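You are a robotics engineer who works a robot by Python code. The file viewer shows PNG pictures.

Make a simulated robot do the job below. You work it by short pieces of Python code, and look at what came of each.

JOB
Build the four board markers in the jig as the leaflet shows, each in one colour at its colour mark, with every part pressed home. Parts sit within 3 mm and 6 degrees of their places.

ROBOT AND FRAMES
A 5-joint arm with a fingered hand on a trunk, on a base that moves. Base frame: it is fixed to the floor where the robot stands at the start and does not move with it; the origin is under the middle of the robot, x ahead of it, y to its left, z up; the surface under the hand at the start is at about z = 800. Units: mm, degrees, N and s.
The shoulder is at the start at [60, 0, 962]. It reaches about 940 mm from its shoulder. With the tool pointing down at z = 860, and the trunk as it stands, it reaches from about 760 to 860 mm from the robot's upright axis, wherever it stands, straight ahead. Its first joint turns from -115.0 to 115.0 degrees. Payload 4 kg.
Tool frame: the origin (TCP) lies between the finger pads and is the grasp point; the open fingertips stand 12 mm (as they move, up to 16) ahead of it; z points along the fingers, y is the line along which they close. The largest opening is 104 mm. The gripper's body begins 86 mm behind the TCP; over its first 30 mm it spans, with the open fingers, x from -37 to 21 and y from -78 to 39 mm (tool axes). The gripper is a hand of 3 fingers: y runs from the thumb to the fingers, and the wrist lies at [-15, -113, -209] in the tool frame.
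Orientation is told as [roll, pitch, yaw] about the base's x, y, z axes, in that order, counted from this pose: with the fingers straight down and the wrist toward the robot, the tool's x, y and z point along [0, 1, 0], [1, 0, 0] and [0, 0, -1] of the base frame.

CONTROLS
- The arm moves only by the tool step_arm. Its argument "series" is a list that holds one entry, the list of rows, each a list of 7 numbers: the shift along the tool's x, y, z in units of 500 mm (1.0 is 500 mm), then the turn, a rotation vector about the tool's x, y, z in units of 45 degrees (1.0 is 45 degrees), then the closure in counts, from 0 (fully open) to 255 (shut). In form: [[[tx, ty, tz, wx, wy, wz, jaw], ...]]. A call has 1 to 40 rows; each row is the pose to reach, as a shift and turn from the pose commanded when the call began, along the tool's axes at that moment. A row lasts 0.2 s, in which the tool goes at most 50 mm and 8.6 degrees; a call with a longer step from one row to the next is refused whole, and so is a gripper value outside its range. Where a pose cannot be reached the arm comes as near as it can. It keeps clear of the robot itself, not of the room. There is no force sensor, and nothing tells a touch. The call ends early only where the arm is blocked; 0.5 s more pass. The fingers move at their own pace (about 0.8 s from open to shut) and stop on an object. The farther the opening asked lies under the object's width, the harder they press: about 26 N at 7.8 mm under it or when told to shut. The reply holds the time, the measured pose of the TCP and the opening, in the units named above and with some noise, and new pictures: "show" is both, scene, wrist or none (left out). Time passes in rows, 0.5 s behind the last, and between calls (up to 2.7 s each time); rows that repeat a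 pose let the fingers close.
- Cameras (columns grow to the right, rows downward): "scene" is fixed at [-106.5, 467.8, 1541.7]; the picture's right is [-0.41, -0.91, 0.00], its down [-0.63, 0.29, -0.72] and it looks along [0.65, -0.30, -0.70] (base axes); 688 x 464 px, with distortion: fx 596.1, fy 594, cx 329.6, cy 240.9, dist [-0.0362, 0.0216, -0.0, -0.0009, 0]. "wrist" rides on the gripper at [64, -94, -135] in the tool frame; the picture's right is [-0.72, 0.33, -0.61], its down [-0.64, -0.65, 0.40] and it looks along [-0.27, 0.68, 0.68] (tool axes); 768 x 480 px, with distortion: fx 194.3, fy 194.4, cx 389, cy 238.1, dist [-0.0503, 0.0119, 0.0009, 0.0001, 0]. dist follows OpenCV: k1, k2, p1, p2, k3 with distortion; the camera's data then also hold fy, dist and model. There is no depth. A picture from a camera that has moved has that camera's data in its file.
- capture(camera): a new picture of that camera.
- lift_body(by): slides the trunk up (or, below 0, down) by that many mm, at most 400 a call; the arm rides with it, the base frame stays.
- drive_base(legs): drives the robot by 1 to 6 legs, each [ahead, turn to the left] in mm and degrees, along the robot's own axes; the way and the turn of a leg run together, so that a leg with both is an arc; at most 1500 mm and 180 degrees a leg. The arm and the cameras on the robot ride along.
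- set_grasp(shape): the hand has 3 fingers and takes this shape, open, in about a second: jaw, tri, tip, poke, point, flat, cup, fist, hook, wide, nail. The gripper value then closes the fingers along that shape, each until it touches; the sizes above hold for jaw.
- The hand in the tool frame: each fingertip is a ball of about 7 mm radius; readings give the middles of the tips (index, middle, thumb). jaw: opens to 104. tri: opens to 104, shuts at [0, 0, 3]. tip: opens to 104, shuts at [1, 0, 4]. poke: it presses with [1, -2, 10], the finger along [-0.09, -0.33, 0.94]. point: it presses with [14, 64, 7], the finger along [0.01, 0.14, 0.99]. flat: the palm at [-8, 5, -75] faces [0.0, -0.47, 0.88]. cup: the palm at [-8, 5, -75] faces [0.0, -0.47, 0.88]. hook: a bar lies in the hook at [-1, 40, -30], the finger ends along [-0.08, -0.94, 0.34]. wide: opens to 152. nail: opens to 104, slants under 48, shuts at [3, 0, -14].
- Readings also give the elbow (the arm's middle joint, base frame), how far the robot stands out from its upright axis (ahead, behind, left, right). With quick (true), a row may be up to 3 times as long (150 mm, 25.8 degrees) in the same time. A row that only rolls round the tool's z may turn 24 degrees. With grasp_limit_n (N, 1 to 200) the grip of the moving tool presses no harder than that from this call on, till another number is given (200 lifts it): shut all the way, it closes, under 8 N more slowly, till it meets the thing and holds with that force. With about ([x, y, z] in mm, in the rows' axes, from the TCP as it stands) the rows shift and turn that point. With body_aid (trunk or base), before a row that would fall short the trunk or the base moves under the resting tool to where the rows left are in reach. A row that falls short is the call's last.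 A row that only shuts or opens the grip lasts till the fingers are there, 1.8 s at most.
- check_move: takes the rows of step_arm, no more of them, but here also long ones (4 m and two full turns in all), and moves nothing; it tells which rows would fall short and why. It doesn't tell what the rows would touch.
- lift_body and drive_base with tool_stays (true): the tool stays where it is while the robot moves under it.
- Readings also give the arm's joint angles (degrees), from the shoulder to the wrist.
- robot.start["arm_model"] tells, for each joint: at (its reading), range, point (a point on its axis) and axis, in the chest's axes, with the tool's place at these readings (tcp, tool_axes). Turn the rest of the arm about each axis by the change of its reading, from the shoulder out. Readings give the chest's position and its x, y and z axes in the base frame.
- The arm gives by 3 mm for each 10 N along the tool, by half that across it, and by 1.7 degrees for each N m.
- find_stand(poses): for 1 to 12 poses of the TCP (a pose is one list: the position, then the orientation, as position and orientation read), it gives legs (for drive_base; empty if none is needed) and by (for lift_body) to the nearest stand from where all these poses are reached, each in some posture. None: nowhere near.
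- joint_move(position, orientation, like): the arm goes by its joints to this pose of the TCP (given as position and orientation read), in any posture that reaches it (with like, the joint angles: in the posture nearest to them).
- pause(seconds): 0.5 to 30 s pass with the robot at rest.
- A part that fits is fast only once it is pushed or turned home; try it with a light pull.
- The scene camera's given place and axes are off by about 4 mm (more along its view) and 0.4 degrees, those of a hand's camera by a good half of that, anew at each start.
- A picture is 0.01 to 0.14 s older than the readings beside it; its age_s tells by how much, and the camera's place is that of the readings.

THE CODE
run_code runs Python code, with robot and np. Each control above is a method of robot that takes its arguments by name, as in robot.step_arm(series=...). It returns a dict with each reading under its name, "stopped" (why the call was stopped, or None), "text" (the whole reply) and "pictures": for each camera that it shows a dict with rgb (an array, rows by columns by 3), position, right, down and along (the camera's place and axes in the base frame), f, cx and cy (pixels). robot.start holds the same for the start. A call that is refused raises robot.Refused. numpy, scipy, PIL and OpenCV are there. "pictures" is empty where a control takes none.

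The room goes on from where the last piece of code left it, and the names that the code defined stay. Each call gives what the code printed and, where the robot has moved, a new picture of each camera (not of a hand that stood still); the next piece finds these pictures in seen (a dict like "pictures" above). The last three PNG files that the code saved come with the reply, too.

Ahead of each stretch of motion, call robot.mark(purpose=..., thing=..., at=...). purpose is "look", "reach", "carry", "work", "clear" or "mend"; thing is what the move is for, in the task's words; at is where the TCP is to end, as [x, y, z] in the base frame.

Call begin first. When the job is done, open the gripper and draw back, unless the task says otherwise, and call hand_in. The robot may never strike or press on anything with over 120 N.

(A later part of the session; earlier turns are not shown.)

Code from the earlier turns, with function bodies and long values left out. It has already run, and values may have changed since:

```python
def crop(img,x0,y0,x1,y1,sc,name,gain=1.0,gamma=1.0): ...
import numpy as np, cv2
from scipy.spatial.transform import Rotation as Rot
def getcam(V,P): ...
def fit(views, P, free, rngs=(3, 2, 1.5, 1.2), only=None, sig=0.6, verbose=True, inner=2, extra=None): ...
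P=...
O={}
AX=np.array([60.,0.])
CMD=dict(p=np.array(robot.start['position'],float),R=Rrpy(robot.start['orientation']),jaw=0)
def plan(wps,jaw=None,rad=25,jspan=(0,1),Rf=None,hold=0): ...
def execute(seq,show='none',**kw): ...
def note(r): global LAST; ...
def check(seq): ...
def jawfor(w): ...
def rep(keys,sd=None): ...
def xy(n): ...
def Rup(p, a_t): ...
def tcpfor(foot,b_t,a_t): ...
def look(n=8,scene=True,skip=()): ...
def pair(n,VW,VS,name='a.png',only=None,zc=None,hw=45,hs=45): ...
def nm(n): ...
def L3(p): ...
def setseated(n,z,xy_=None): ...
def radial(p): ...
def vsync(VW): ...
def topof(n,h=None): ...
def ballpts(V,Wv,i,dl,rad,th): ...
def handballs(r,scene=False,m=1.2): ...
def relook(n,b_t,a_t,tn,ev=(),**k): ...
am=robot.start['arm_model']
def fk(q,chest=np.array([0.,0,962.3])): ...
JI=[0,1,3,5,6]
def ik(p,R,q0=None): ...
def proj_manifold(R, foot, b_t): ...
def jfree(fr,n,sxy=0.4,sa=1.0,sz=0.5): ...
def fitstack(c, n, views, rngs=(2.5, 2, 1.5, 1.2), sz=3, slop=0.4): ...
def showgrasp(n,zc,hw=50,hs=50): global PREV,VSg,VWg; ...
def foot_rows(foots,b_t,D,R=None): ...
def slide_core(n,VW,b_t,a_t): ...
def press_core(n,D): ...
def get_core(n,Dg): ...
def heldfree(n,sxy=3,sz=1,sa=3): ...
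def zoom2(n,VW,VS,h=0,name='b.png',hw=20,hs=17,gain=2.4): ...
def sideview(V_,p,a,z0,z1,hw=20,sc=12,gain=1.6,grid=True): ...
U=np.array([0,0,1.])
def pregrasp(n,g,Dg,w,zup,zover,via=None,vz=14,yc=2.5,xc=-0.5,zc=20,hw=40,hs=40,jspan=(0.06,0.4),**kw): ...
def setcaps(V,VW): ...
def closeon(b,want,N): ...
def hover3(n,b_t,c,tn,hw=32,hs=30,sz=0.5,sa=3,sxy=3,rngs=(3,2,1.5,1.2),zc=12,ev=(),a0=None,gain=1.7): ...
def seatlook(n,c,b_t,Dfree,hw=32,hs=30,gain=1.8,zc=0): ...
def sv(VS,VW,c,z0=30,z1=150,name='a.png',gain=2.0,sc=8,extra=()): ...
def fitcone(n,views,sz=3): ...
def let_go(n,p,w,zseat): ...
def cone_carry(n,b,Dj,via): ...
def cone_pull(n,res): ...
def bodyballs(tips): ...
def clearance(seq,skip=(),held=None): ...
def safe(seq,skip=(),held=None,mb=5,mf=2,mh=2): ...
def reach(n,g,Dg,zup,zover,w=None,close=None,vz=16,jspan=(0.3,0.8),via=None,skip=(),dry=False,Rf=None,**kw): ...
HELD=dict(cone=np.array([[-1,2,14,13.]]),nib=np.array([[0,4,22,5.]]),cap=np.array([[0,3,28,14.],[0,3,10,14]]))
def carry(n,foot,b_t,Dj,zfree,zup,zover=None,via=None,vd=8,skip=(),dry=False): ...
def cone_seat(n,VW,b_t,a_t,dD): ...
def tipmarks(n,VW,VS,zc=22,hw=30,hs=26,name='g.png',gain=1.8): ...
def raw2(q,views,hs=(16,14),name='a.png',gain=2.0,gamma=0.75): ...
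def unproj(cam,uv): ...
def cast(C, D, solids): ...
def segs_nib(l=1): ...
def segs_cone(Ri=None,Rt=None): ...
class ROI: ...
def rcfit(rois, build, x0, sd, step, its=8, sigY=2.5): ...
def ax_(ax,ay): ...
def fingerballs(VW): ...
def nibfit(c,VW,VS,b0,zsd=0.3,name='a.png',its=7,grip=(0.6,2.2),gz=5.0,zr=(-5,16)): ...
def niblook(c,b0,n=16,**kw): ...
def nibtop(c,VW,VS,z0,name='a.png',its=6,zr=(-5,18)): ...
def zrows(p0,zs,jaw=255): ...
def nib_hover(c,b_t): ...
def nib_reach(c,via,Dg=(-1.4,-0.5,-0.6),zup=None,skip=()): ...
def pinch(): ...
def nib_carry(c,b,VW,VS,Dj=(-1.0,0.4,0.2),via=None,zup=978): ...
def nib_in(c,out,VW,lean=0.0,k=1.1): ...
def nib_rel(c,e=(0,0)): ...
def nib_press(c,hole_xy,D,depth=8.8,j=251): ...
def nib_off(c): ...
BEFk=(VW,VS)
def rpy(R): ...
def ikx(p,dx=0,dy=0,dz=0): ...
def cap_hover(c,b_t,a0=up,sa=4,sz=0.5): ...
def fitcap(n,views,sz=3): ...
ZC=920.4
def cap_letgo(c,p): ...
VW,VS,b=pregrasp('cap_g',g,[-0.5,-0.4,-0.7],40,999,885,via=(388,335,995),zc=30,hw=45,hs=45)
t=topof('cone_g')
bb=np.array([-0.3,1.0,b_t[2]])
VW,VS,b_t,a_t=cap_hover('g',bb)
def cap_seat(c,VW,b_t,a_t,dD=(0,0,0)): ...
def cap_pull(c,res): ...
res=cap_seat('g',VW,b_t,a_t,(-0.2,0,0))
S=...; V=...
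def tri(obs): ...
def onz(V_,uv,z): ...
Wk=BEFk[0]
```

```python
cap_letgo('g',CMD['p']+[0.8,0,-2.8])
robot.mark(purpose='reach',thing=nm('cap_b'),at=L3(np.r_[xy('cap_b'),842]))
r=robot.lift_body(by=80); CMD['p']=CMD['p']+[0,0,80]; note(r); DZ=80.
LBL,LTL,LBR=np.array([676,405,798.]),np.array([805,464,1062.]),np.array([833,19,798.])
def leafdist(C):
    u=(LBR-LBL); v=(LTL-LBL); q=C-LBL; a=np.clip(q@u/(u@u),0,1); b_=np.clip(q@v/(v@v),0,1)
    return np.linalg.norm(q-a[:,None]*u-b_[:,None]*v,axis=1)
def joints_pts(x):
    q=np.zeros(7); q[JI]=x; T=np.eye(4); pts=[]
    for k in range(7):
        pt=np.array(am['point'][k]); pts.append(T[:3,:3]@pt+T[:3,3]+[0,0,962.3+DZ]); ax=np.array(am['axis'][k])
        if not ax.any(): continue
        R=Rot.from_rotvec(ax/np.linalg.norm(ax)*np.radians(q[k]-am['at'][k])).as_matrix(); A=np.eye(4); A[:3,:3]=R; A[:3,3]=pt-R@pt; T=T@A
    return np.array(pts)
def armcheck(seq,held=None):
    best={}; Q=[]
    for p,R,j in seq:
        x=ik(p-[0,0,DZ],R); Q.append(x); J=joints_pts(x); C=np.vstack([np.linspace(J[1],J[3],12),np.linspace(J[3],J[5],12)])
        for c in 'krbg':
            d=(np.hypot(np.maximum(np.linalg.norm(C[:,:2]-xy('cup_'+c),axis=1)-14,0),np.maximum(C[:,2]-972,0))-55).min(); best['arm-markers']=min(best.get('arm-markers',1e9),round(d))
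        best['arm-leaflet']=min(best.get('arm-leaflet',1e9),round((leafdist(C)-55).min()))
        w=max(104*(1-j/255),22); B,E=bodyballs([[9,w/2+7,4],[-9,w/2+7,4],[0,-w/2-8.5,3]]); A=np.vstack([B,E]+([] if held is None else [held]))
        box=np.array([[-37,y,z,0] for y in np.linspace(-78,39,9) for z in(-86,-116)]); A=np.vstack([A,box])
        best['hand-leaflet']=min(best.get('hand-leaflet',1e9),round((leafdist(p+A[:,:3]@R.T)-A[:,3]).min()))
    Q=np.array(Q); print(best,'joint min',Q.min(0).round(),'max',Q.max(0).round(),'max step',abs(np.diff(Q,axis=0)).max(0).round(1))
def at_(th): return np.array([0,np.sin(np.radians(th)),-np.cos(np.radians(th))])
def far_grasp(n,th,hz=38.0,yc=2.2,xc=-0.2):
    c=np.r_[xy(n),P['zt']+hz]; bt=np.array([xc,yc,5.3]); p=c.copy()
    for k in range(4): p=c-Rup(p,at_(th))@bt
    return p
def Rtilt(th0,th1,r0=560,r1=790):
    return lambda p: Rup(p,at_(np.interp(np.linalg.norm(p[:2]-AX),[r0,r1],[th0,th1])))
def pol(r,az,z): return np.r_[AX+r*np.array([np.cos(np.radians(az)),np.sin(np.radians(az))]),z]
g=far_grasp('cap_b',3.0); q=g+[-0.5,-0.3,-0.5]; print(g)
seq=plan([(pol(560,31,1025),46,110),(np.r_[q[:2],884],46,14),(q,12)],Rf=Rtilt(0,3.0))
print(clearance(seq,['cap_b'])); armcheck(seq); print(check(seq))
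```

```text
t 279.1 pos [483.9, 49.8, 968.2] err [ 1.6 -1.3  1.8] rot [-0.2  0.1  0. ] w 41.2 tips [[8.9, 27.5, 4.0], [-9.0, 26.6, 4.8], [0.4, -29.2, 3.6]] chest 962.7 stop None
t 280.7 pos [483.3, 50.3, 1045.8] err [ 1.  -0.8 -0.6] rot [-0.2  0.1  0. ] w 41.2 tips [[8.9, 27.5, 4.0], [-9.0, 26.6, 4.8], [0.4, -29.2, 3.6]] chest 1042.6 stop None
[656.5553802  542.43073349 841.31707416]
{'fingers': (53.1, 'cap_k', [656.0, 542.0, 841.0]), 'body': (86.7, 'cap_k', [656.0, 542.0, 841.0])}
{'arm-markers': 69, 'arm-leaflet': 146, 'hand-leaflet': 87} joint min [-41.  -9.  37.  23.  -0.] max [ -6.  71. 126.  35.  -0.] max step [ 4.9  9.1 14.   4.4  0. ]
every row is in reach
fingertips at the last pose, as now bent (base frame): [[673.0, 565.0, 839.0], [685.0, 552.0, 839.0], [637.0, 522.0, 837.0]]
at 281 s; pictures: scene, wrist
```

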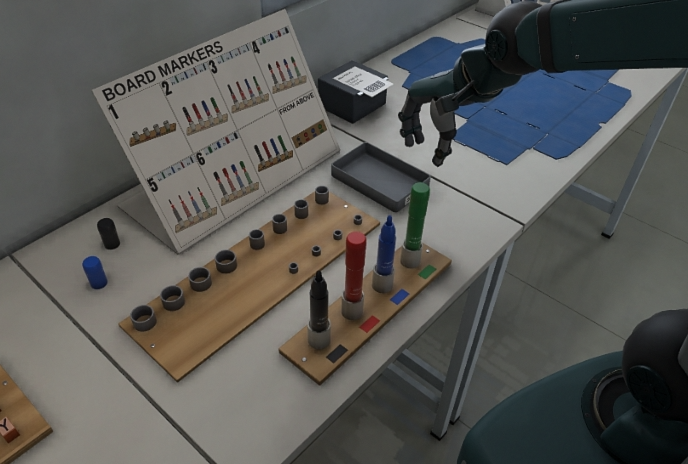

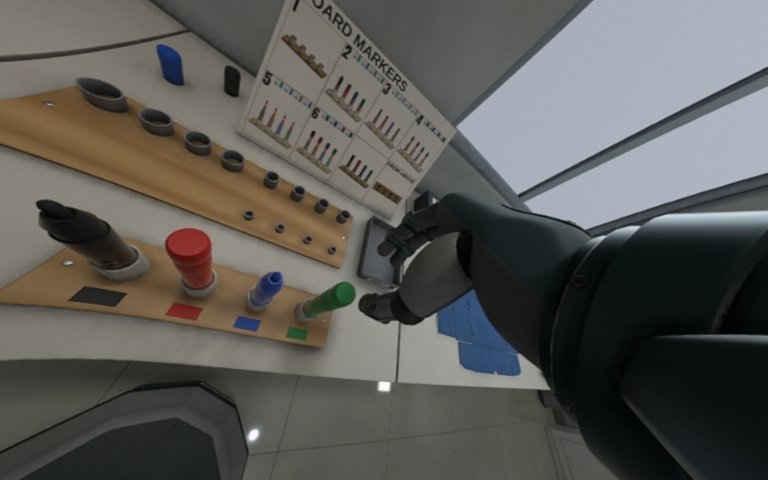

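```python
seq=plan([(pol(560,31,1025),46,110),(np.r_[q[:2]-6*radial(q)[:2],900],38,20),(np.r_[q[:2],872],14)],Rf=Rtilt(0,3.0))
safe(seq); armcheck(seq); execute(seq)
VW,VS=look(n=10)
for n in('cap_b','cap_k'):
    i=O[n]['id']; fr={i+'.x':(None,0.5),i+'.y':(None,0.5)}; sd=fit([VW,VS],P,fr,rngs=(2,1.2),only=[n]); rep(fr,sd)
pair('cap_b',VW,VS,zc=30,hw=45,hs=45,name='g.png'); print(LAST['joint angles'],LAST['elbow'])
```

```text
clear {'fingers': (14.7, 'cap_b', [656.0, 542.0, 872.0]), 'body': (91.4, 'cap_b', [656.0, 542.0, 872.0])}
{'arm-markers': 88, 'arm-leaflet': 160, 'hand-leaflet': 92} joint min [-41.  -9.  37.  24.  -0.] max [ -6.  68. 126.  35.  -0.] max step [ 4.7  7.5 11.5  3.8  0. ]
t 284.5 pos [657.7, 540.7, 874.8] err [ 1.6 -1.4  2.8] rot [-0.1  0.  -0.2] w 41.2 tips [[8.9, 27.5, 4.0], [-9.0, 26.6, 4.8], [0.4, -29.2, 3.6]] chest 1042.6 stop None
[('W118', 277, 0.18)]
   corr [-0.91, 0.6, -1.51, 0.12, -0.04, 0.04]
W118 true [657.55 540.96 873.66] cmd-true [-1.5   1.17 -1.66] rot true-cmd [-0.01 -0.03 -0.23] reading-true [ 0.1 -0.3  1.1]
[('W118', 70, 0.12), ('S118', 57, 0.1)]
cap_b.x=658.59(0.13) cap_b.y=543.88(0.09)
[('W118', 0, 0), ('S118', 23, 0.12)]
cap_k.x=744.11(0.39) cap_k.y=508.03(0.25)
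[-41.1, 68.2, 0.0, 36.6, 0.0, 35.2, 0.1] [307.8, 217.0, 1133.4]
at 284 s; pictures: scene, wrist, g.png
```

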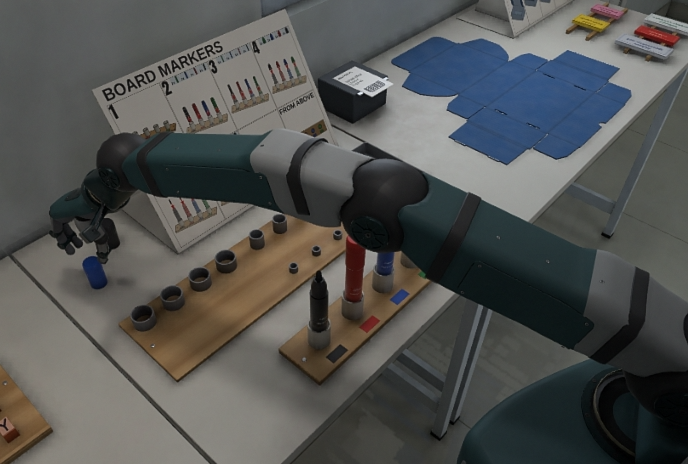

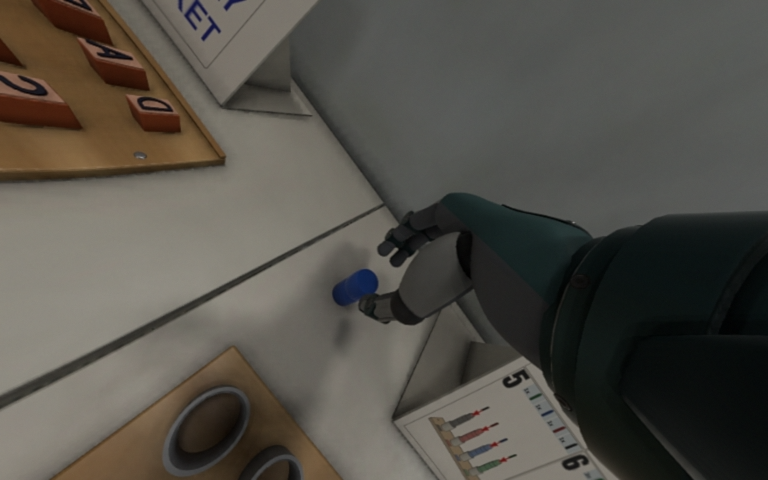

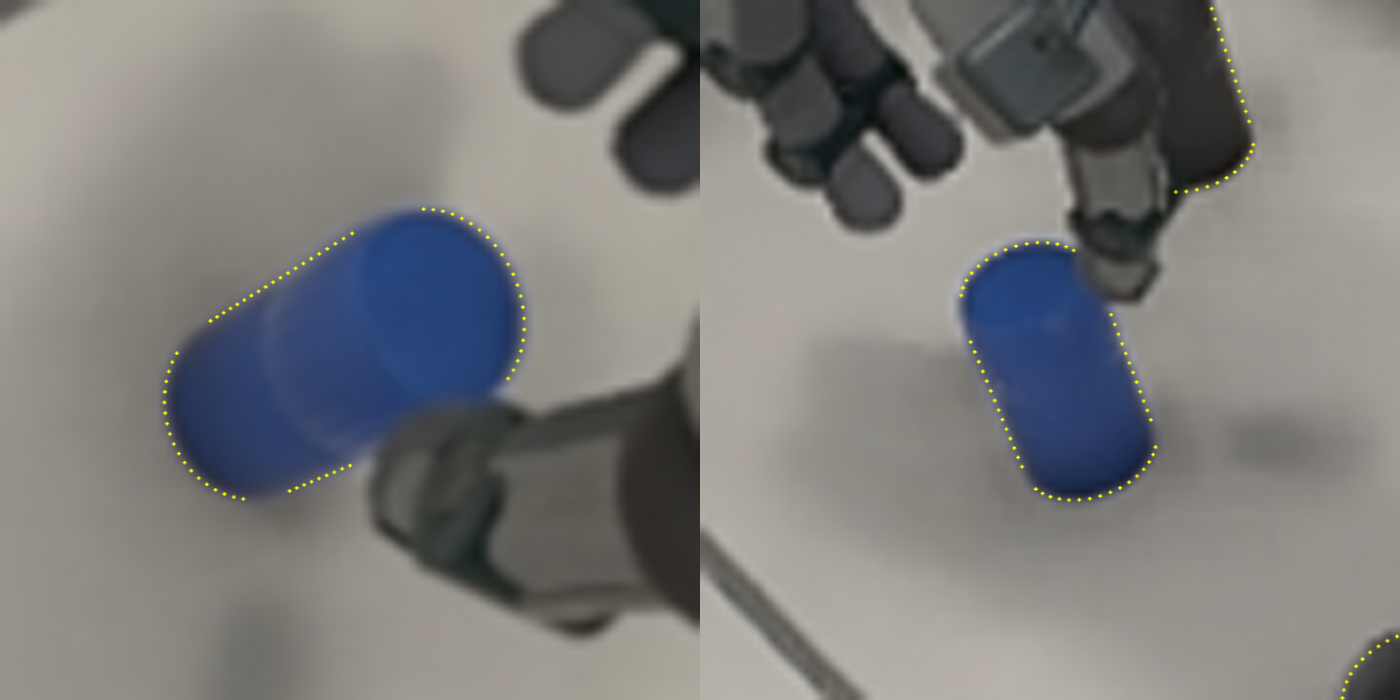

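```python
g=far_grasp('cap_b',3.0); Rf3=Rtilt(0,3.0)
seq=plan([(g+[-1.2,0.7,-1.4],13)],Rf=Rf3); safe(seq,['cap_b']); execute(seq)
VW,VS=look(n=8); b=VW['cR'].T@(topof('cap_b',38)-VW['_pt']); print('grip point in hand',b.round(2)); pair('cap_b',VW,VS,zc=30,hw=45,hs=45,name='g.png')
```

```text
clear {'fingers': (54.2, 'cap_k', [655.0, 543.0, 840.0]), 'body': (86.7, 'cap_k', [655.0, 543.0, 840.0])}
t 285.5 pos [659.5, 542.3, 842.3] err [ 4.1 -0.8  2.4] rot [ 0.1  0.1 -0.3] w 41.2 tips [[8.9, 27.5, 4.0], [-9.0, 26.6, 4.8], [0.4, -29.2, 3.6]] chest 1042.6 stop None
[('W119', 195, 0.18)]
   corr [-1.12, 0.41, -0.68, 0.11, 0.01, 0.07]
W119 true [658.2  543.18 841.3 ] cmd-true [-2.81 -0.08 -1.38] rot true-cmd [ 0.07 -0.03 -0.19] reading-true [ 1.3 -0.9  1. ]
grip point in hand [0.27 0.48 5.19]
at 285 s; pictures: scene, wrist, g.png
```

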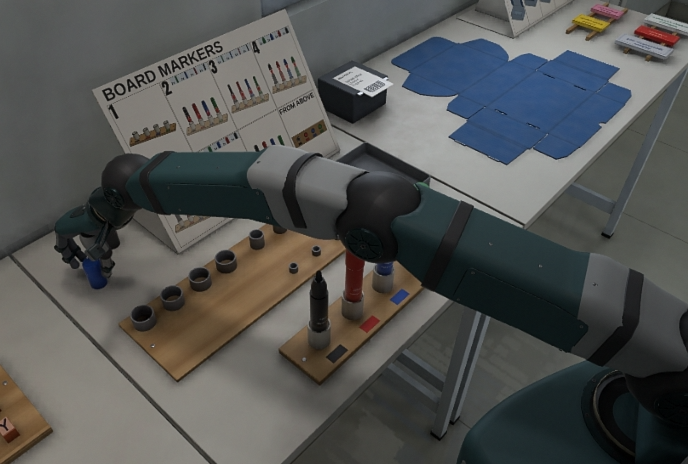

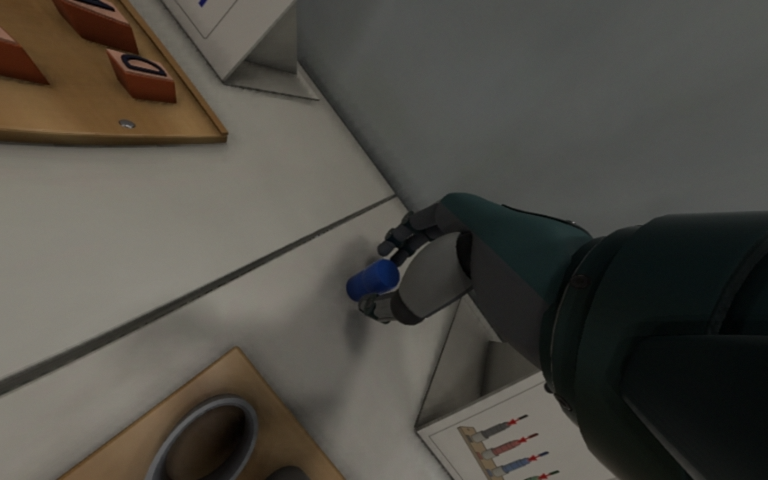

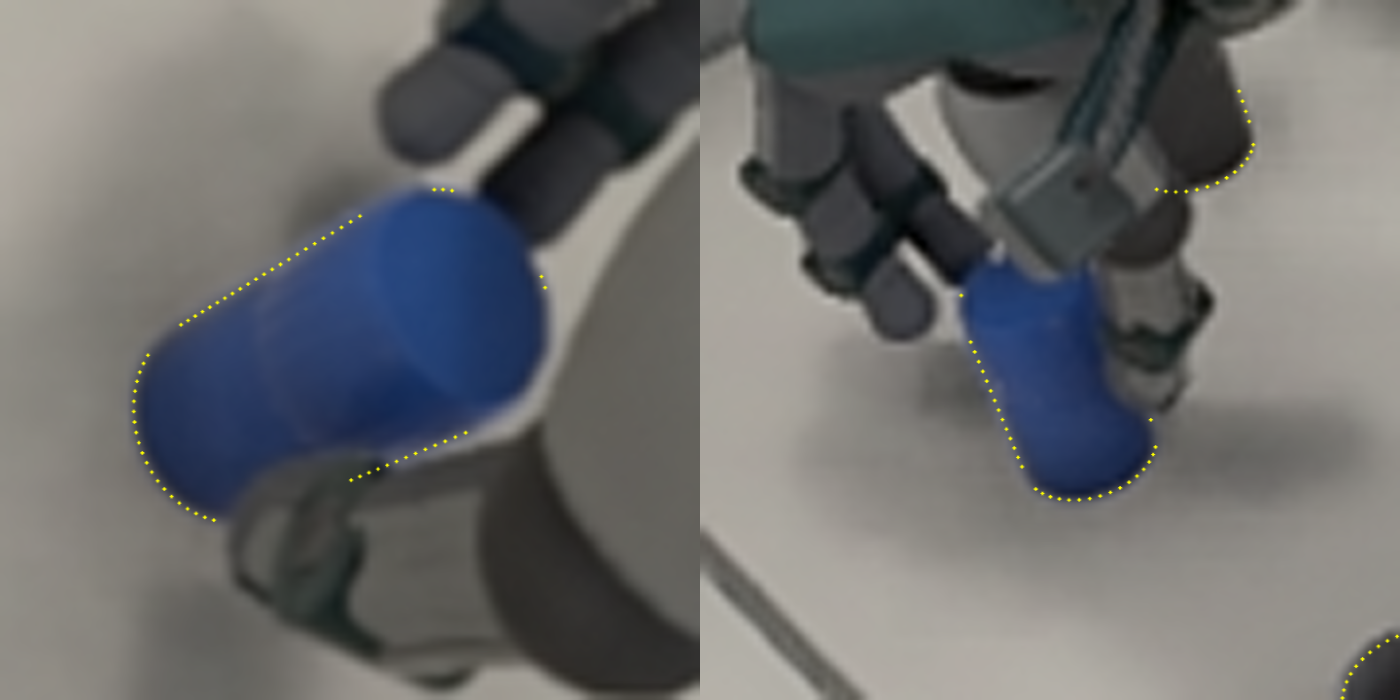

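```python
def close_far(b,want,Rf,N=6):
    d=CMD['R']@(b-np.array(want)); p=CMD['p']+d
    seq=[(p,Rf(p),CMD['jaw']),(p,Rf(p),255)] if np.linalg.norm(d)>0.7 else [(CMD['p'],CMD['R'],255)]
    return execute(seq,grasp_limit_n=N)
def far_carry(c,b_t,th0,th1,foot,Dj,vias,zover=1026,dry=False):
    n='cap_'+c; p0=CMD['p'].copy(); q=tcpfor(foot,b_t,at_(th0))+Dj; Rf=Rtilt(th0,th1,r0=520)
    wps=[(p0+[0,0,12],14,3),(p0+[0,0,50]-12*radial(p0),30,25)]+[(v,44,80) for v in vias]+[(np.r_[q[:2],zover],44,10),(q,10)]
    seq=plan(wps,Rf=Rf); H=HELD['cap'].copy(); H[0,:3]=b_t+at_(th0)*13; 
    safe(seq,[n,'nib_'+c],H,mh=1); armcheck(seq,H); txt=check(seq); print(txt[:200]); assert txt.startswith('every row')
    if dry: return seq
    robot.mark(purpose='carry',thing=nm(n),at=L3(np.r_[foot[:2],ZC+43])); return execute(seq)
close_far(b,[0.1,2.0,b[2]],Rf3); b_t=showgrasp('cap_b',30,45,45); assert 15<LAST['width']<30
t=topof('cone_b'); t[:2]=(t[:2]+xy('cup_b'))/2; bb=np.array([-0.5,0.2,b_t[2]])
far_carry('b',bb,2.5,3.0,t+[0,0,7],np.array([-0.8,0.2,-0.8]),[pol(600,33,985),pol(490,20,1026)])
VW,VS,b_t,a_t=cap_hover('b',bb,a0=at_(2.5))
```

```text
t 286.9 pos [657.0, 541.0, 842.2] err [ 2.9 -1.2  2.4] rot [ 0.1  0.1 -0.3] w 22.7 tips [[8.6, 16.6, 4.2], [-9.1, 15.6, 3.6], [0.6, -22.4, 2.8]] chest 1042.6 stop None
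[('W120', 151, 0.19)]
   corr [-0.66, 0.15, -1.19, 0.14, 0.01, 0.19]
W120 true [656.24 542.35 841.38] cmd-true [-2.1  -0.13 -1.54] rot true-cmd [ 0.11  0.03 -0.08] reading-true [ 0.8 -1.4  0.8]
part in hand frame [-0.4   0.51 43.32]
clear {'fingers': (37.3, 'cone_b', [452.0, 119.0, 997.0]), 'body': (87.1, 'cap_k', [654.0, 542.0, 840.0]), 'held': (5.2, 'cone_b', [452.0, 119.0, 997.0])}
{'arm-markers': 77, 'arm-leaflet': 152, 'hand-leaflet': 90} joint min [-41. -11.  38.  14.  -0.] max [-15.  69. 136.  32.  -0.] max step [ 3.4  8.7 13.3  4.5  0. ]
every row is in reach
fingertips at the last pose, as now bent (base frame): [[467.0, 131.0, 995.0], [471.0, 114.0, 995.0], [432.0, 113.0, 994.0]]
t 290.9 pos [451.6, 118.6, 999.1] err [-0.7 -0.6  1.8] rot [-0.1  0.2 -0.3] w 19.4 tips [[8.6, 16.6, 4.2], [-8.7, 14.5, 4.5], [0.8, -20.3, 3.3]] chest 1042.6 stop None
[('W121', 1385, 0.19)]
   corr [-0.5, -1.19, 0.1, 0.04, -0.08, 0.09]
W121 true [452.2  118.04 998.03] cmd-true [ 0.06  1.18 -0.75] rot true-cmd [-0.14  0.18 -0.13] reading-true [-0.6  0.6  1.1]
[('W121', 64, 0.21), ('S121', 56, 0.19)]
Hcap_b.x=452.32(0.36) Hcap_b.y=118.43(0.23) Hcap_b.z=954.86(0.40) Hcap_b.ax=2.40(0.73) Hcap_b.ay=-0.30(0.50)
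in hand [ 0.34 -1.67 43.13] [-0.91  4.73] foot-cone top [-3.12 -0.46  7.06]
at 291 s; pictures: scene, wrist, g.png, a.png
```

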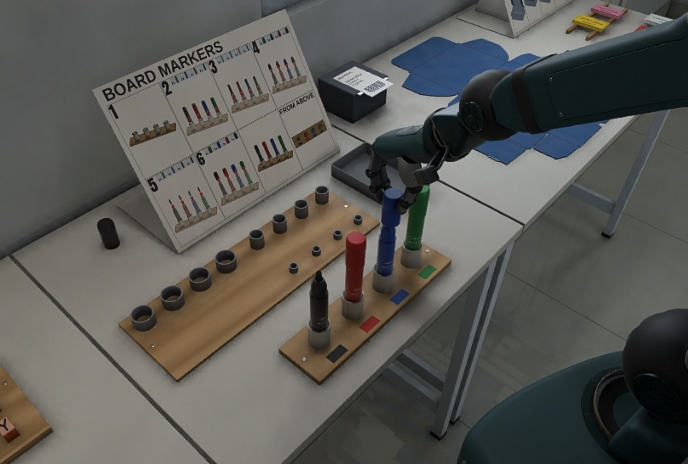

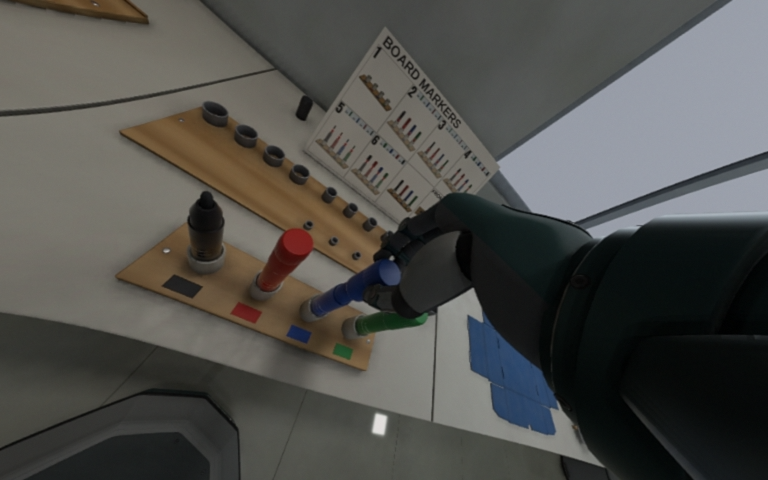

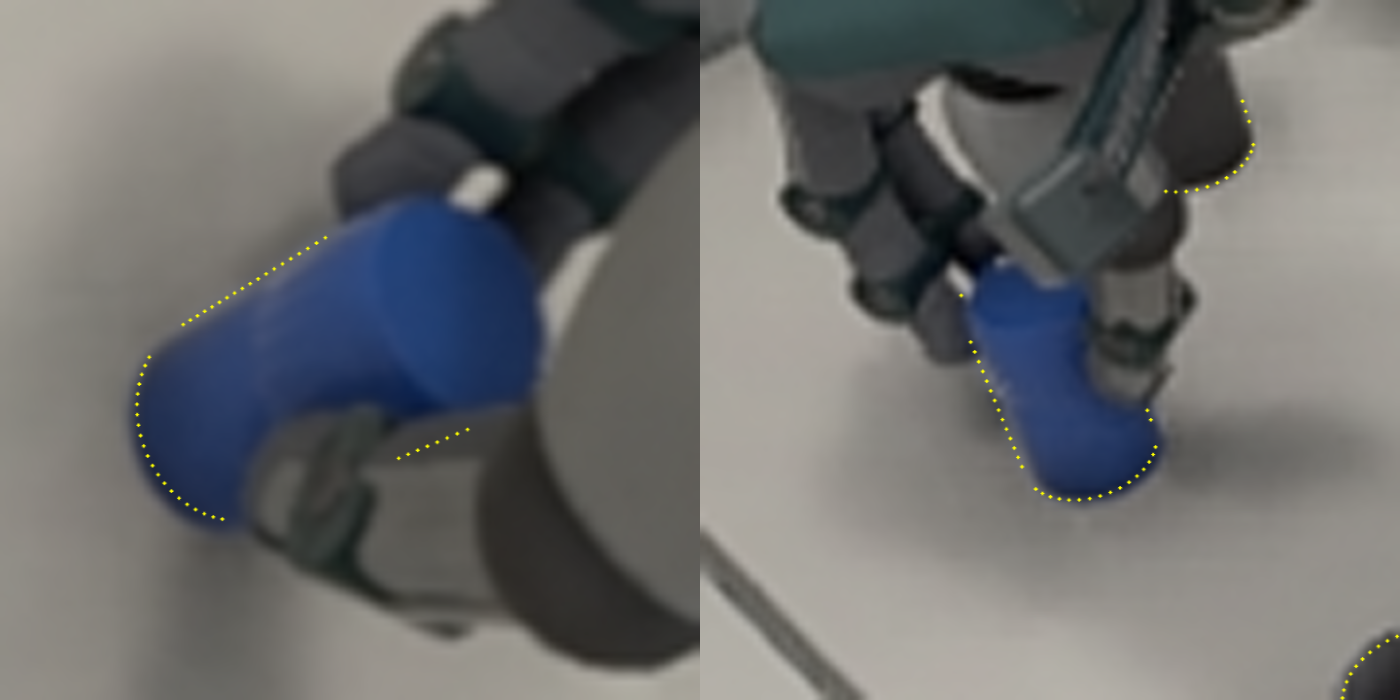

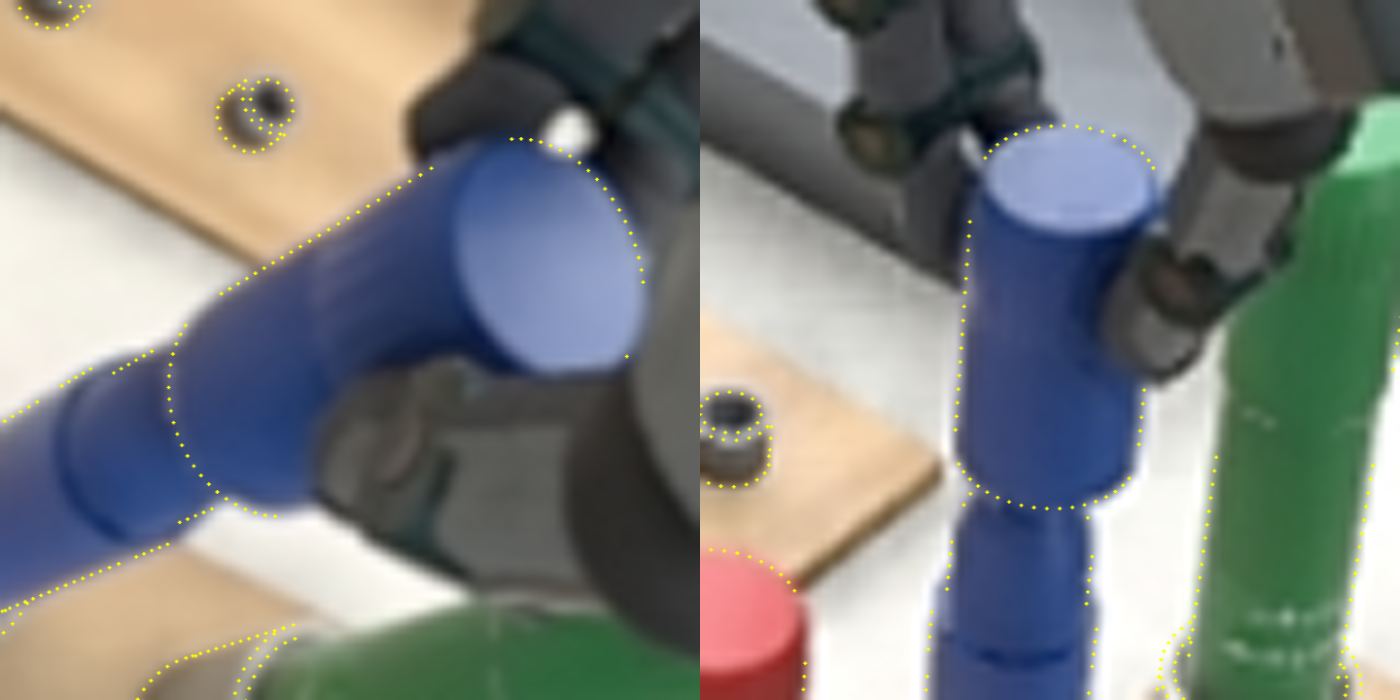

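```python
def cap_seat(c,VW,b_t,a_t,dD=(0,0,0)):
    n='cap_'+c; m=topof('cone_'+c); m[:2]=(m[:2]+xy('cup_'+c))/2; D=VW['D']+np.array(dD); ut=CMD['R'].T@U
    robot.mark(purpose='work',thing=nm(n),at=L3(np.r_[m[:2],ZC+43]))
    Gf=lambda h: b_t+(a_t-ut)*h
    G=Gf(30); seq=[]
    for z,h in((951,0),(943,3),(935.5,8),(929.5,16),(925,24)): seq+=foot_rows([np.r_[m[:2],z]],Gf(h),D)
    execute(seq)
    V,S=seatlook(n,c,G,D)
    if V['D'][2]<D[2]-2.0: sv(S,V,c,z0=40,z1=180,name='b.png',gain=1.7,sc=7); print('NOT ON'); return None
    D2=np.r_[V['D'][:2],max(V['D'][2],D[2]-0.6)]
    execute(foot_rows([np.r_[m[:2]-k*radial(m)[:2],z] for z,k in((922,0.0),(918,0.1),(914,0.4),(909.7,0.7))],G,D2),grasp_limit_n=20)
    V,S=seatlook(n,c,G,D2); i=O[n]['id']; P[i+'.z']=ZC+0.5; P[i+'.x'],P[i+'.y']=m[:2]; P[i+'.ax']=P[i+'.ay']=0.; fitcap(n,[V,S]); sv(S,V,c,z0=40,z1=180,name='b.png',gain=1.7,sc=7); return V,S,G,D2,m
def cap_pull(c,res):
    V0,S0,G,D2,m=res; n='cap_'+c
    execute(foot_rows([np.r_[m[:2]+0.5*radial(m)[:2],z] for z in(917,924)],G,D2),grasp_limit_n=10)
    V,S=seatlook(n,c,G,D2); i=O[n]['id']; P[i+'.z']=ZC+3; P[i+'.x'],P[i+'.y']=m[:2]; P[i+'.ax']=P[i+'.ay']=0.; fitcap(n,[V,S]); sv(S,V,c,z0=40,z1=180,name='b.png',gain=1.7,sc=7,extra=(S0,V0)); return V,S
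res=cap_seat('b',VW,b_t,a_t,(-0.3,-0.5,0))
if res is not None and P['Hcap_b.z']<ZC+1.2: V,S=cap_pull('b',res)
```

```text
t 292.3 pos [454.7, 119.2, 966.9] err [ 0.8 -0.3 -0.5] rot [-0.1  0.2 -0.3] w 19.3 tips [[8.6, 16.6, 4.2], [-8.7, 14.5, 4.5], [0.8, -20.3, 3.3]] chest 1042.6 stop None
[('W122', 1399, 0.17)]
   corr [-1.57, 0.21, -0.34, 0.05, 0.06, 0.05]
W122 true [454.45 119.25 968.2 ] cmd-true [-0.59  0.24 -0.76] rot true-cmd [-0.11  0.2  -0.06] reading-true [ 0.2 -0.1 -1.3]
deflection [0.36 0.44 0.01] foot by hand [455.82 119.48 925.01]
t 293.6 pos [454.6, 118.3, 960.9] err [ 2.  -0.6  8.8] rot [ 0.1 -0.5 -0.2] w 19.0 tips [[10.0, 13.8, 3.8], [-9.6, 13.0, 3.1], [0.4, -18.7, 3.2]] chest 1042.2 stop None
[('W123', 1436, 0.18)]
   corr [-0.74, -0.29, -0.43, 0.12, 0.08, 0.04]
W123 true [453.74 118.48 960.91] cmd-true [-1.15  0.41 -8.78] rot true-cmd [ 0.04 -0.5  -0.05] reading-true [ 0.9 -0.2 -0. ]
deflection [ 0.56 -0.17  8.02] foot by hand [455.11 118.7  917.72]
[('W123', 77, 0.21), ('S123', 67, 0.12)]
Jbar_b.x=454.96(0.36) Jbar_b.y=119.01(0.29) Jbar_b.ax=0.23(0.32) Jbar_b.ay=-0.10(0.21) Jbar_b.z=810.15(0.10) Hcap_b.x=455.45(0.55) Hcap_b.y=118.76(0.25) Hcap_b.z=920.19(0.65) Hcap_b.ax=0.18(0.67) Hcap_b.ay=0.09(0.45)
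foot above barrel foot 110.05 top [455.61 118.84 971.6 ]
t 294.5 pos [453.9, 118.0, 966.6] err [ 0.2 -1.2  0.2] rot [-0.   0.  -0.2] w 18.0 tips [[9.3, 15.0, 5.1], [-9.1, 15.5, 3.8], [1.4, -19.3, 3.1]] chest 1041.9 stop None
[('W124', 1418, 0.18)]
   corr [-0.89, -0.42, 0.47, 0.02, 0.04, 0.07]
W124 true [454.05 118.72 966.12] cmd-true [-0.31  0.51  0.31] rot true-cmd [-0.07 -0.04 -0.04] reading-true [-0.1 -0.7  0.5]
deflection [-0.28 -0.27 -1.07] foot by hand [455.42 118.95 922.93]
[('W124', 81, 0.14), ('S124', 69, 0.12)]
Jbar_b.x=454.99(0.36) Jbar_b.y=119.18(0.28) Jbar_b.ax=0.47(0.31) Jbar_b.ay=0.06(0.20) Jbar_b.z=810.15(0.10) Hcap_b.x=455.94(0.53) Hcap_b.y=119.13(0.24) Hcap_b.z=922.85(0.63) Hcap_b.ax=0.47(0.66) Hcap_b.ay=0.30(0.42)
foot above barrel foot 112.71 top [456.36 119.4  974.26]
at 294 s; pictures: scene, wrist, b.png
```

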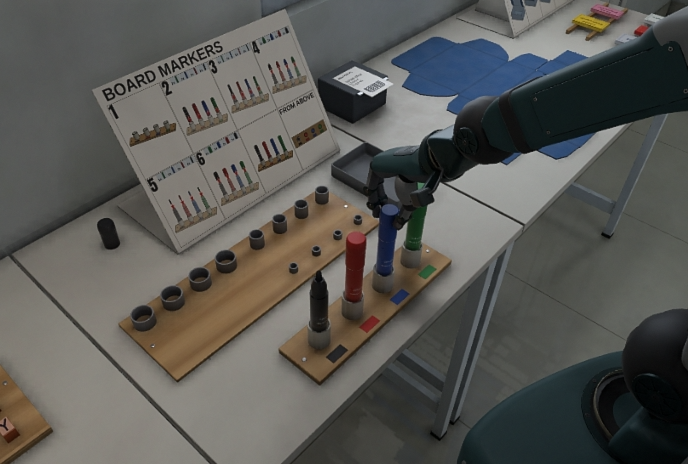

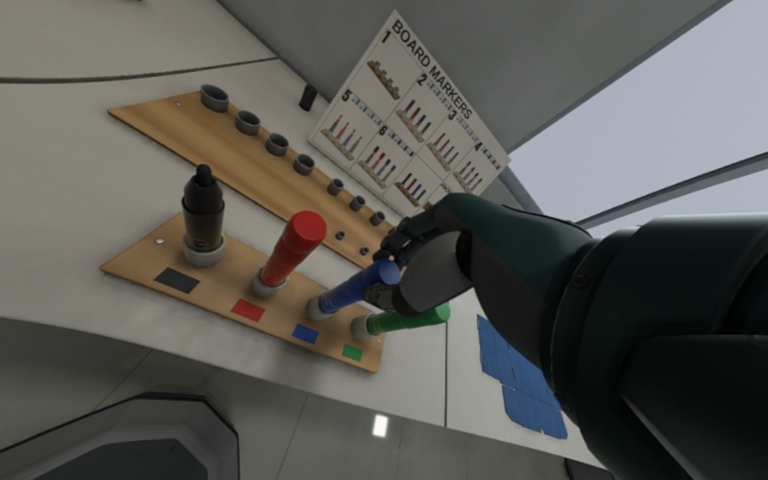

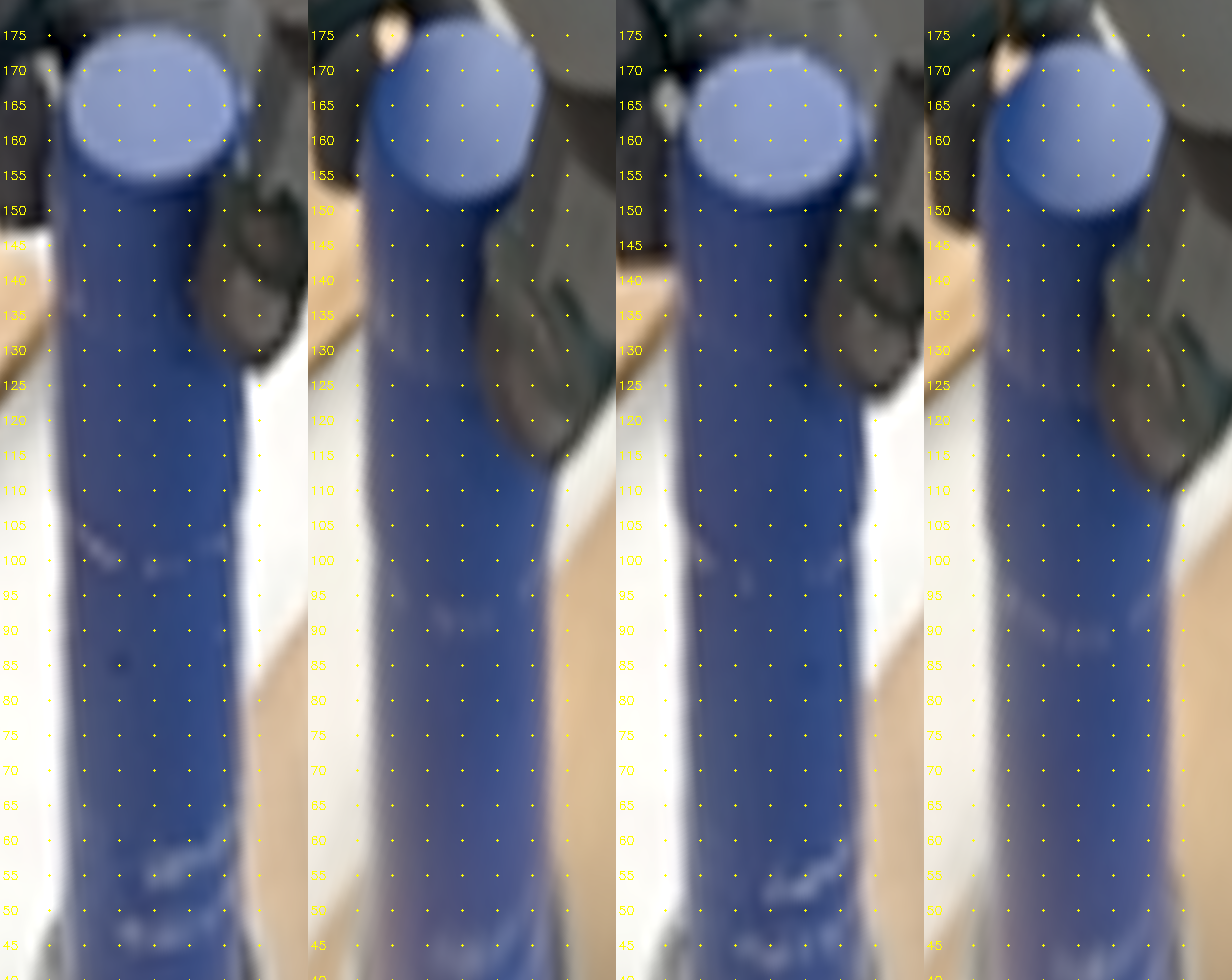

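```python
def cap_letgo(c,p):
    n='cap_'+c; robot.mark(purpose='clear',thing=nm(n),at=L3(p+[0,0,3])); R=CMD['R']; j=jawfor(40)
    r=execute([(p,R,CMD['jaw']),(p,R,j),(p+[0,0,3],R,j)]); setseated(n,ZC); assert r['width']>34
    O[n]['skip']=[('c',0)]; O['cone_'+c]['nofit']=True; O['nib_'+c]['gone']=True
cap_letgo('b',CMD['p']+[-0.9,-0.1,-2.9])
for th in(12.5,13.5,14.5):
    g=far_grasp('cap_k',th,yc=1.8); q=g+[-1.6,0.5,-1.4]; Rfk=Rtilt(2.5,th,r0=520,r1=780); p0=CMD['p'].copy()
    wps=[(np.r_[p0[:2],1002],30,14),(pol(560,32,1005),46,90),(pol(740,38,935),40,50),(np.r_[q[:2]-6*radial(q)[:2],897],30,18),(np.r_[q[:2],874],14)]
    seq=plan(wps,Rf=Rfk); seq2=seq+[(np.r_[q[:2],z],Rfk(q),CMD['jaw']) for z in(862,850,q[2])]
    print(th,g.round(1),clearance(seq2)); armcheck(seq2); print(check(seq2)[:300])
```

```text
t 296.0 pos [453.3, 118.6, 966.9] err [ 0.5 -0.5  0.4] rot [ 0.  -0.1 -0.3] w 41.4 tips [[9.6, 27.9, 3.4], [-9.6, 27.9, 3.6], [-0.7, -28.2, 2.5]] chest 1042.1 stop None
12.5 [741.6 506.5 840.9] {'fingers': (6.9, 'cap_b', [453.0, 119.0, 978.0]), 'body': (60.1, 'cap_k', [740.0, 507.0, 840.0])}
{'arm-markers': 33, 'arm-leaflet': 95, 'hand-leaflet': 21} joint min [-36.  -9.  27.  10.  -0.] max [-15.  78. 138.  28.   0.] max step [ 4.   8.4 14.4  6.   0. ]
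every row is in reach
fingertips at the last pose, as now bent (base frame): [[759.0, 528.0, 843.0], [771.0, 514.0, 843.0], [721.0, 490.0, 832.0]]
13.5 [741.6 506.4 840.9] {'fingers': (6.9, 'cap_b', [453.0, 119.0, 978.0]), 'body': (60.1, 'cap_k', [740.0, 507.0, 839.0])}
{'arm-markers': 38, 'arm-leaflet': 96, 'hand-leaflet': 21} joint min [-36.  -9.  30.  10.  -0.] max [-15.  77. 138.  25.   0.] max step [ 4.   8.  13.6  5.6  0. ]
every row is in reach
fingertips at the last pose, as now bent (base frame): [[759.0, 528.0, 843.0], [771.0, 514.0, 843.0], [721.0, 490.0, 831.0]]
14.5 [741.5 506.4 840.8] {'fingers': (6.9, 'cap_b', [453.0, 119.0, 978.0]), 'body': (60.0, 'cap_k', [740.0, 507.0, 839.0])}
{'arm-markers': 41, 'arm-leaflet': 97, 'hand-leaflet': 21} joint min [-36.  -9.  33.   9.  -0.] max [-15.  75. 138.  22.   0.] max step [ 4.   7.7 12.9  5.3  0. ]
every row is in reach
fingertips at the last pose, as now bent (base frame): [[759.0, 528.0, 843.0], [770.0, 514.0, 844.0], [721.0, 490.0, 831.0]]
at 296 s; pictures: scene, wrist
```

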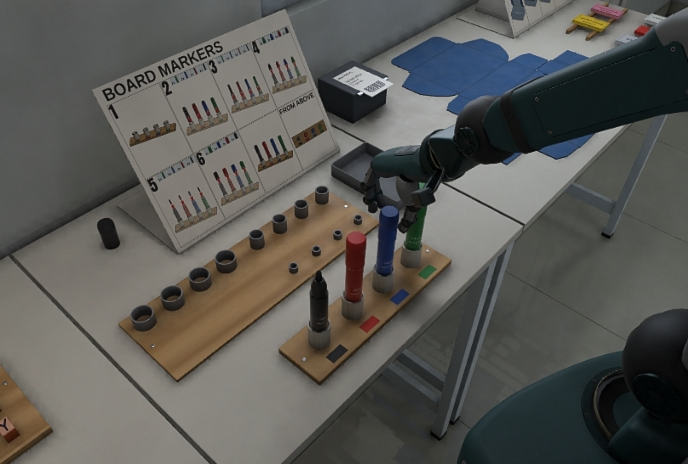

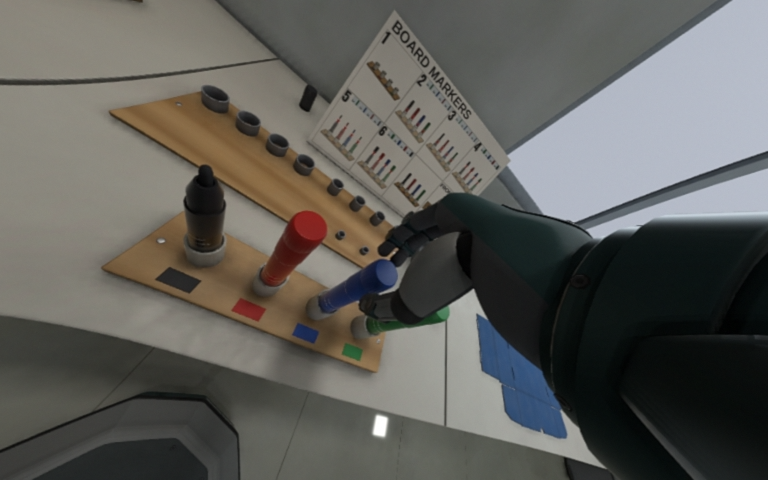

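```python
th=12.5; g=far_grasp('cap_k',th,yc=1.8); q=g+[-1.6,0.5,-1.4]; Rfk=Rtilt(2.5,th,r0=520,r1=780); p0=CMD['p'].copy()
wps=[(np.r_[p0[:2],1002],30,14),(pol(560,32,1005),46,90),(pol(740,38,935),40,50),(np.r_[q[:2]-6*radial(q)[:2],897],28,18),(np.r_[q[:2],874],14)]
seq=plan(wps,Rf=Rfk); safe(seq); robot.mark(purpose='reach',thing=nm('cap_k'),at=L3(g)); execute(seq)
VW,VS=look(n=10)
i=O['cap_k']['id']; fr={i+'.x':(None,0.5),i+'.y':(None,0.5)}; sd=fit([VW,VS],P,fr,rngs=(2,1.2),only=['cap_k']); rep(fr,sd)
pair('cap_k',VW,VS,zc=30,hw=45,hs=45,name='g.png'); print(LAST['joint angles'],LAST['elbow'])
```

```text
clear {'fingers': (6.9, 'cap_b', [453.0, 119.0, 978.0]), 'body': (63.5, 'cap_b', [453.0, 119.0, 967.0])}
t 299.9 pos [741.8, 503.5, 874.1] err [ 1.8 -3.5  0.1] rot [-0.3  0.2 -0.2] w 41.3 tips [[9.6, 27.9, 3.4], [-9.5, 26.9, 3.7], [-0.7, -28.2, 2.5]] chest 1042.1 stop None
[('W125', 78, 0.1)]
   corr [-0.95, 0.86, 0.31, 0.02, 0.01, 0.0]
W125 true [741.65 504.83 874.34] cmd-true [-1.62  2.17 -0.34] rot true-cmd [-0.21  0.21 -0.3 ] reading-true [ 0.1 -1.3 -0.2]
[('W125', 77, 0.08), ('S125', 46, 0.1)]
cap_k.x=744.12(0.13) cap_k.y=508.01(0.09)
[-35.4, 75.4, 0.0, 26.4, 0.0, 28.9, 0.0] [334.6, 196.7, 1091.2]
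at 300 s; pictures: scene, wrist, g.png
```

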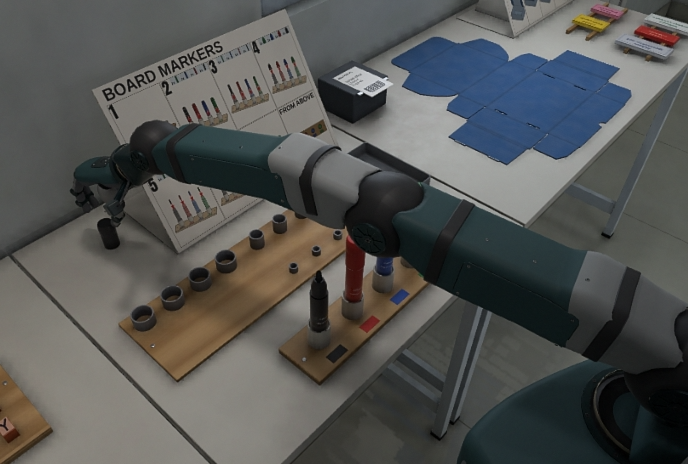

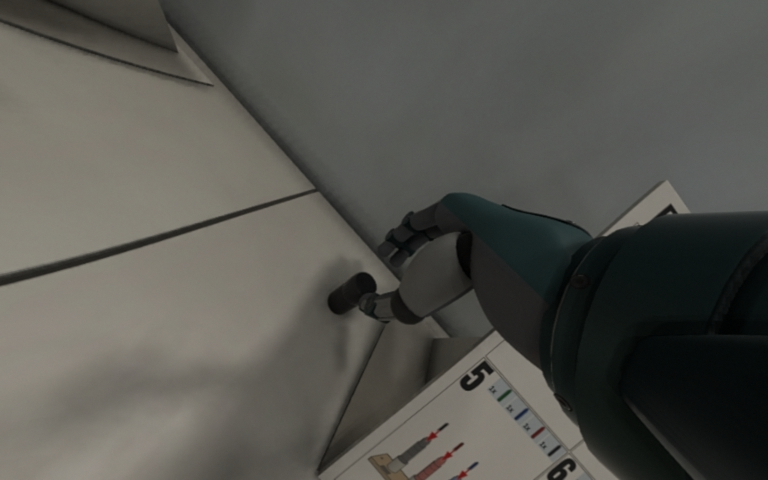

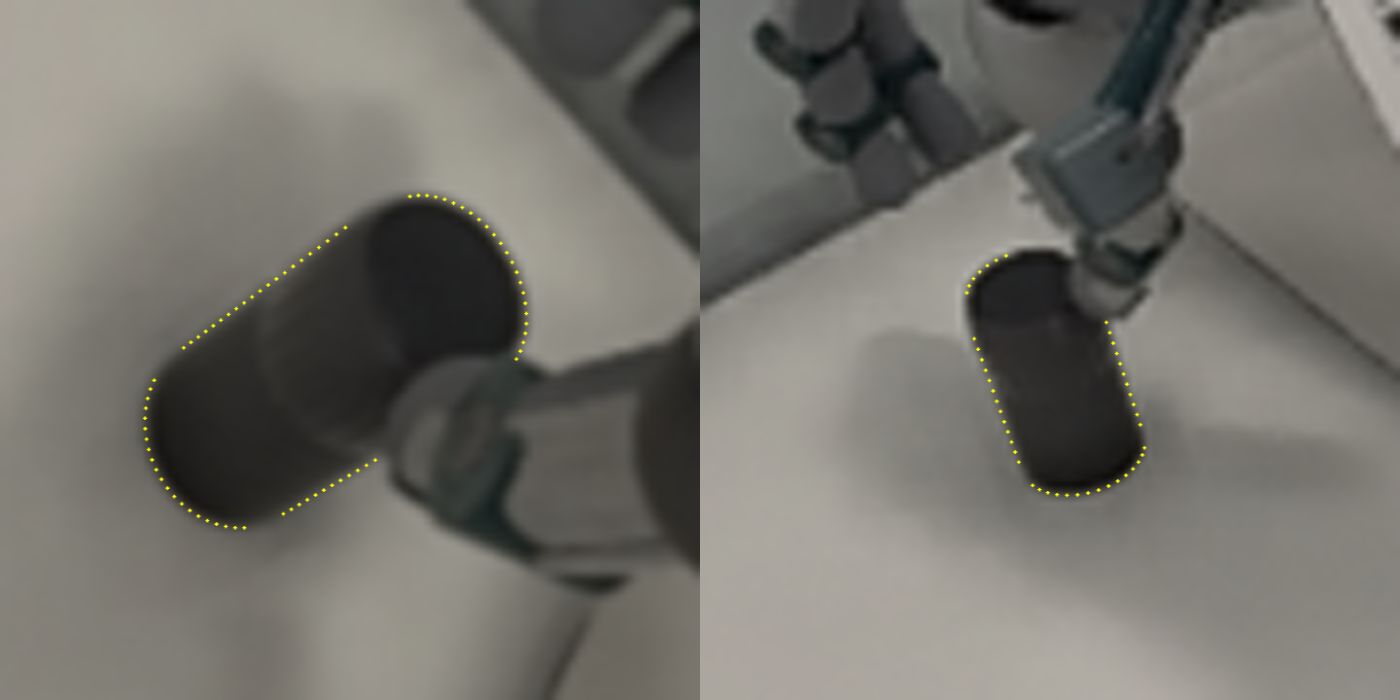

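```python
g=far_grasp('cap_k',th,hz=36.5,yc=1.5)
seq=plan([(g+[-2.1,1.6,-0.7],12)],Rf=Rfk); safe(seq); armcheck(seq); execute(seq)
VW,VS=look(n=8); b=VW['cR'].T@(topof('cap_k',36.5)-VW['_pt']); print('grip point in hand',b.round(2)); pair('cap_k',VW,VS,zc=30,hw=45,hs=45,name='g.png')
```

```text
clear {'fingers': (6.8, 'cap_k', [740.0, 508.0, 839.0]), 'body': (59.4, 'cap_k', [740.0, 508.0, 839.0])}
{'arm-markers': 31, 'arm-leaflet': 94, 'hand-leaflet': 22} joint min [-36.  76.  26.  26.  -0.] max [-36.  79.  27.  28.  -0.] max step [0.  1.  0.5 0.7 0. ]
t 301.3 pos [741.8, 505.8, 839.2] err [ 2.  -2.4  0.4] rot [-0.3  0.2 -0.3] w 41.3 tips [[9.6, 27.9, 3.4], [-9.5, 26.9, 3.7], [-0.7, -28.2, 2.5]] chest 1042.1 stop None
[('W126', 58, 0.1)]
   corr [-1.2, -0.45, -0.47, 0.01, 0.01, 0.0]
W126 true [741.89 506.92 839.05] cmd-true [-2.1   1.33 -0.27] rot true-cmd [-0.14  0.09 -0.24] reading-true [-0.1 -1.1  0.1]
grip point in hand [-0.43  1.44  4.84]
at 301 s; pictures: scene, wrist, g.png
```

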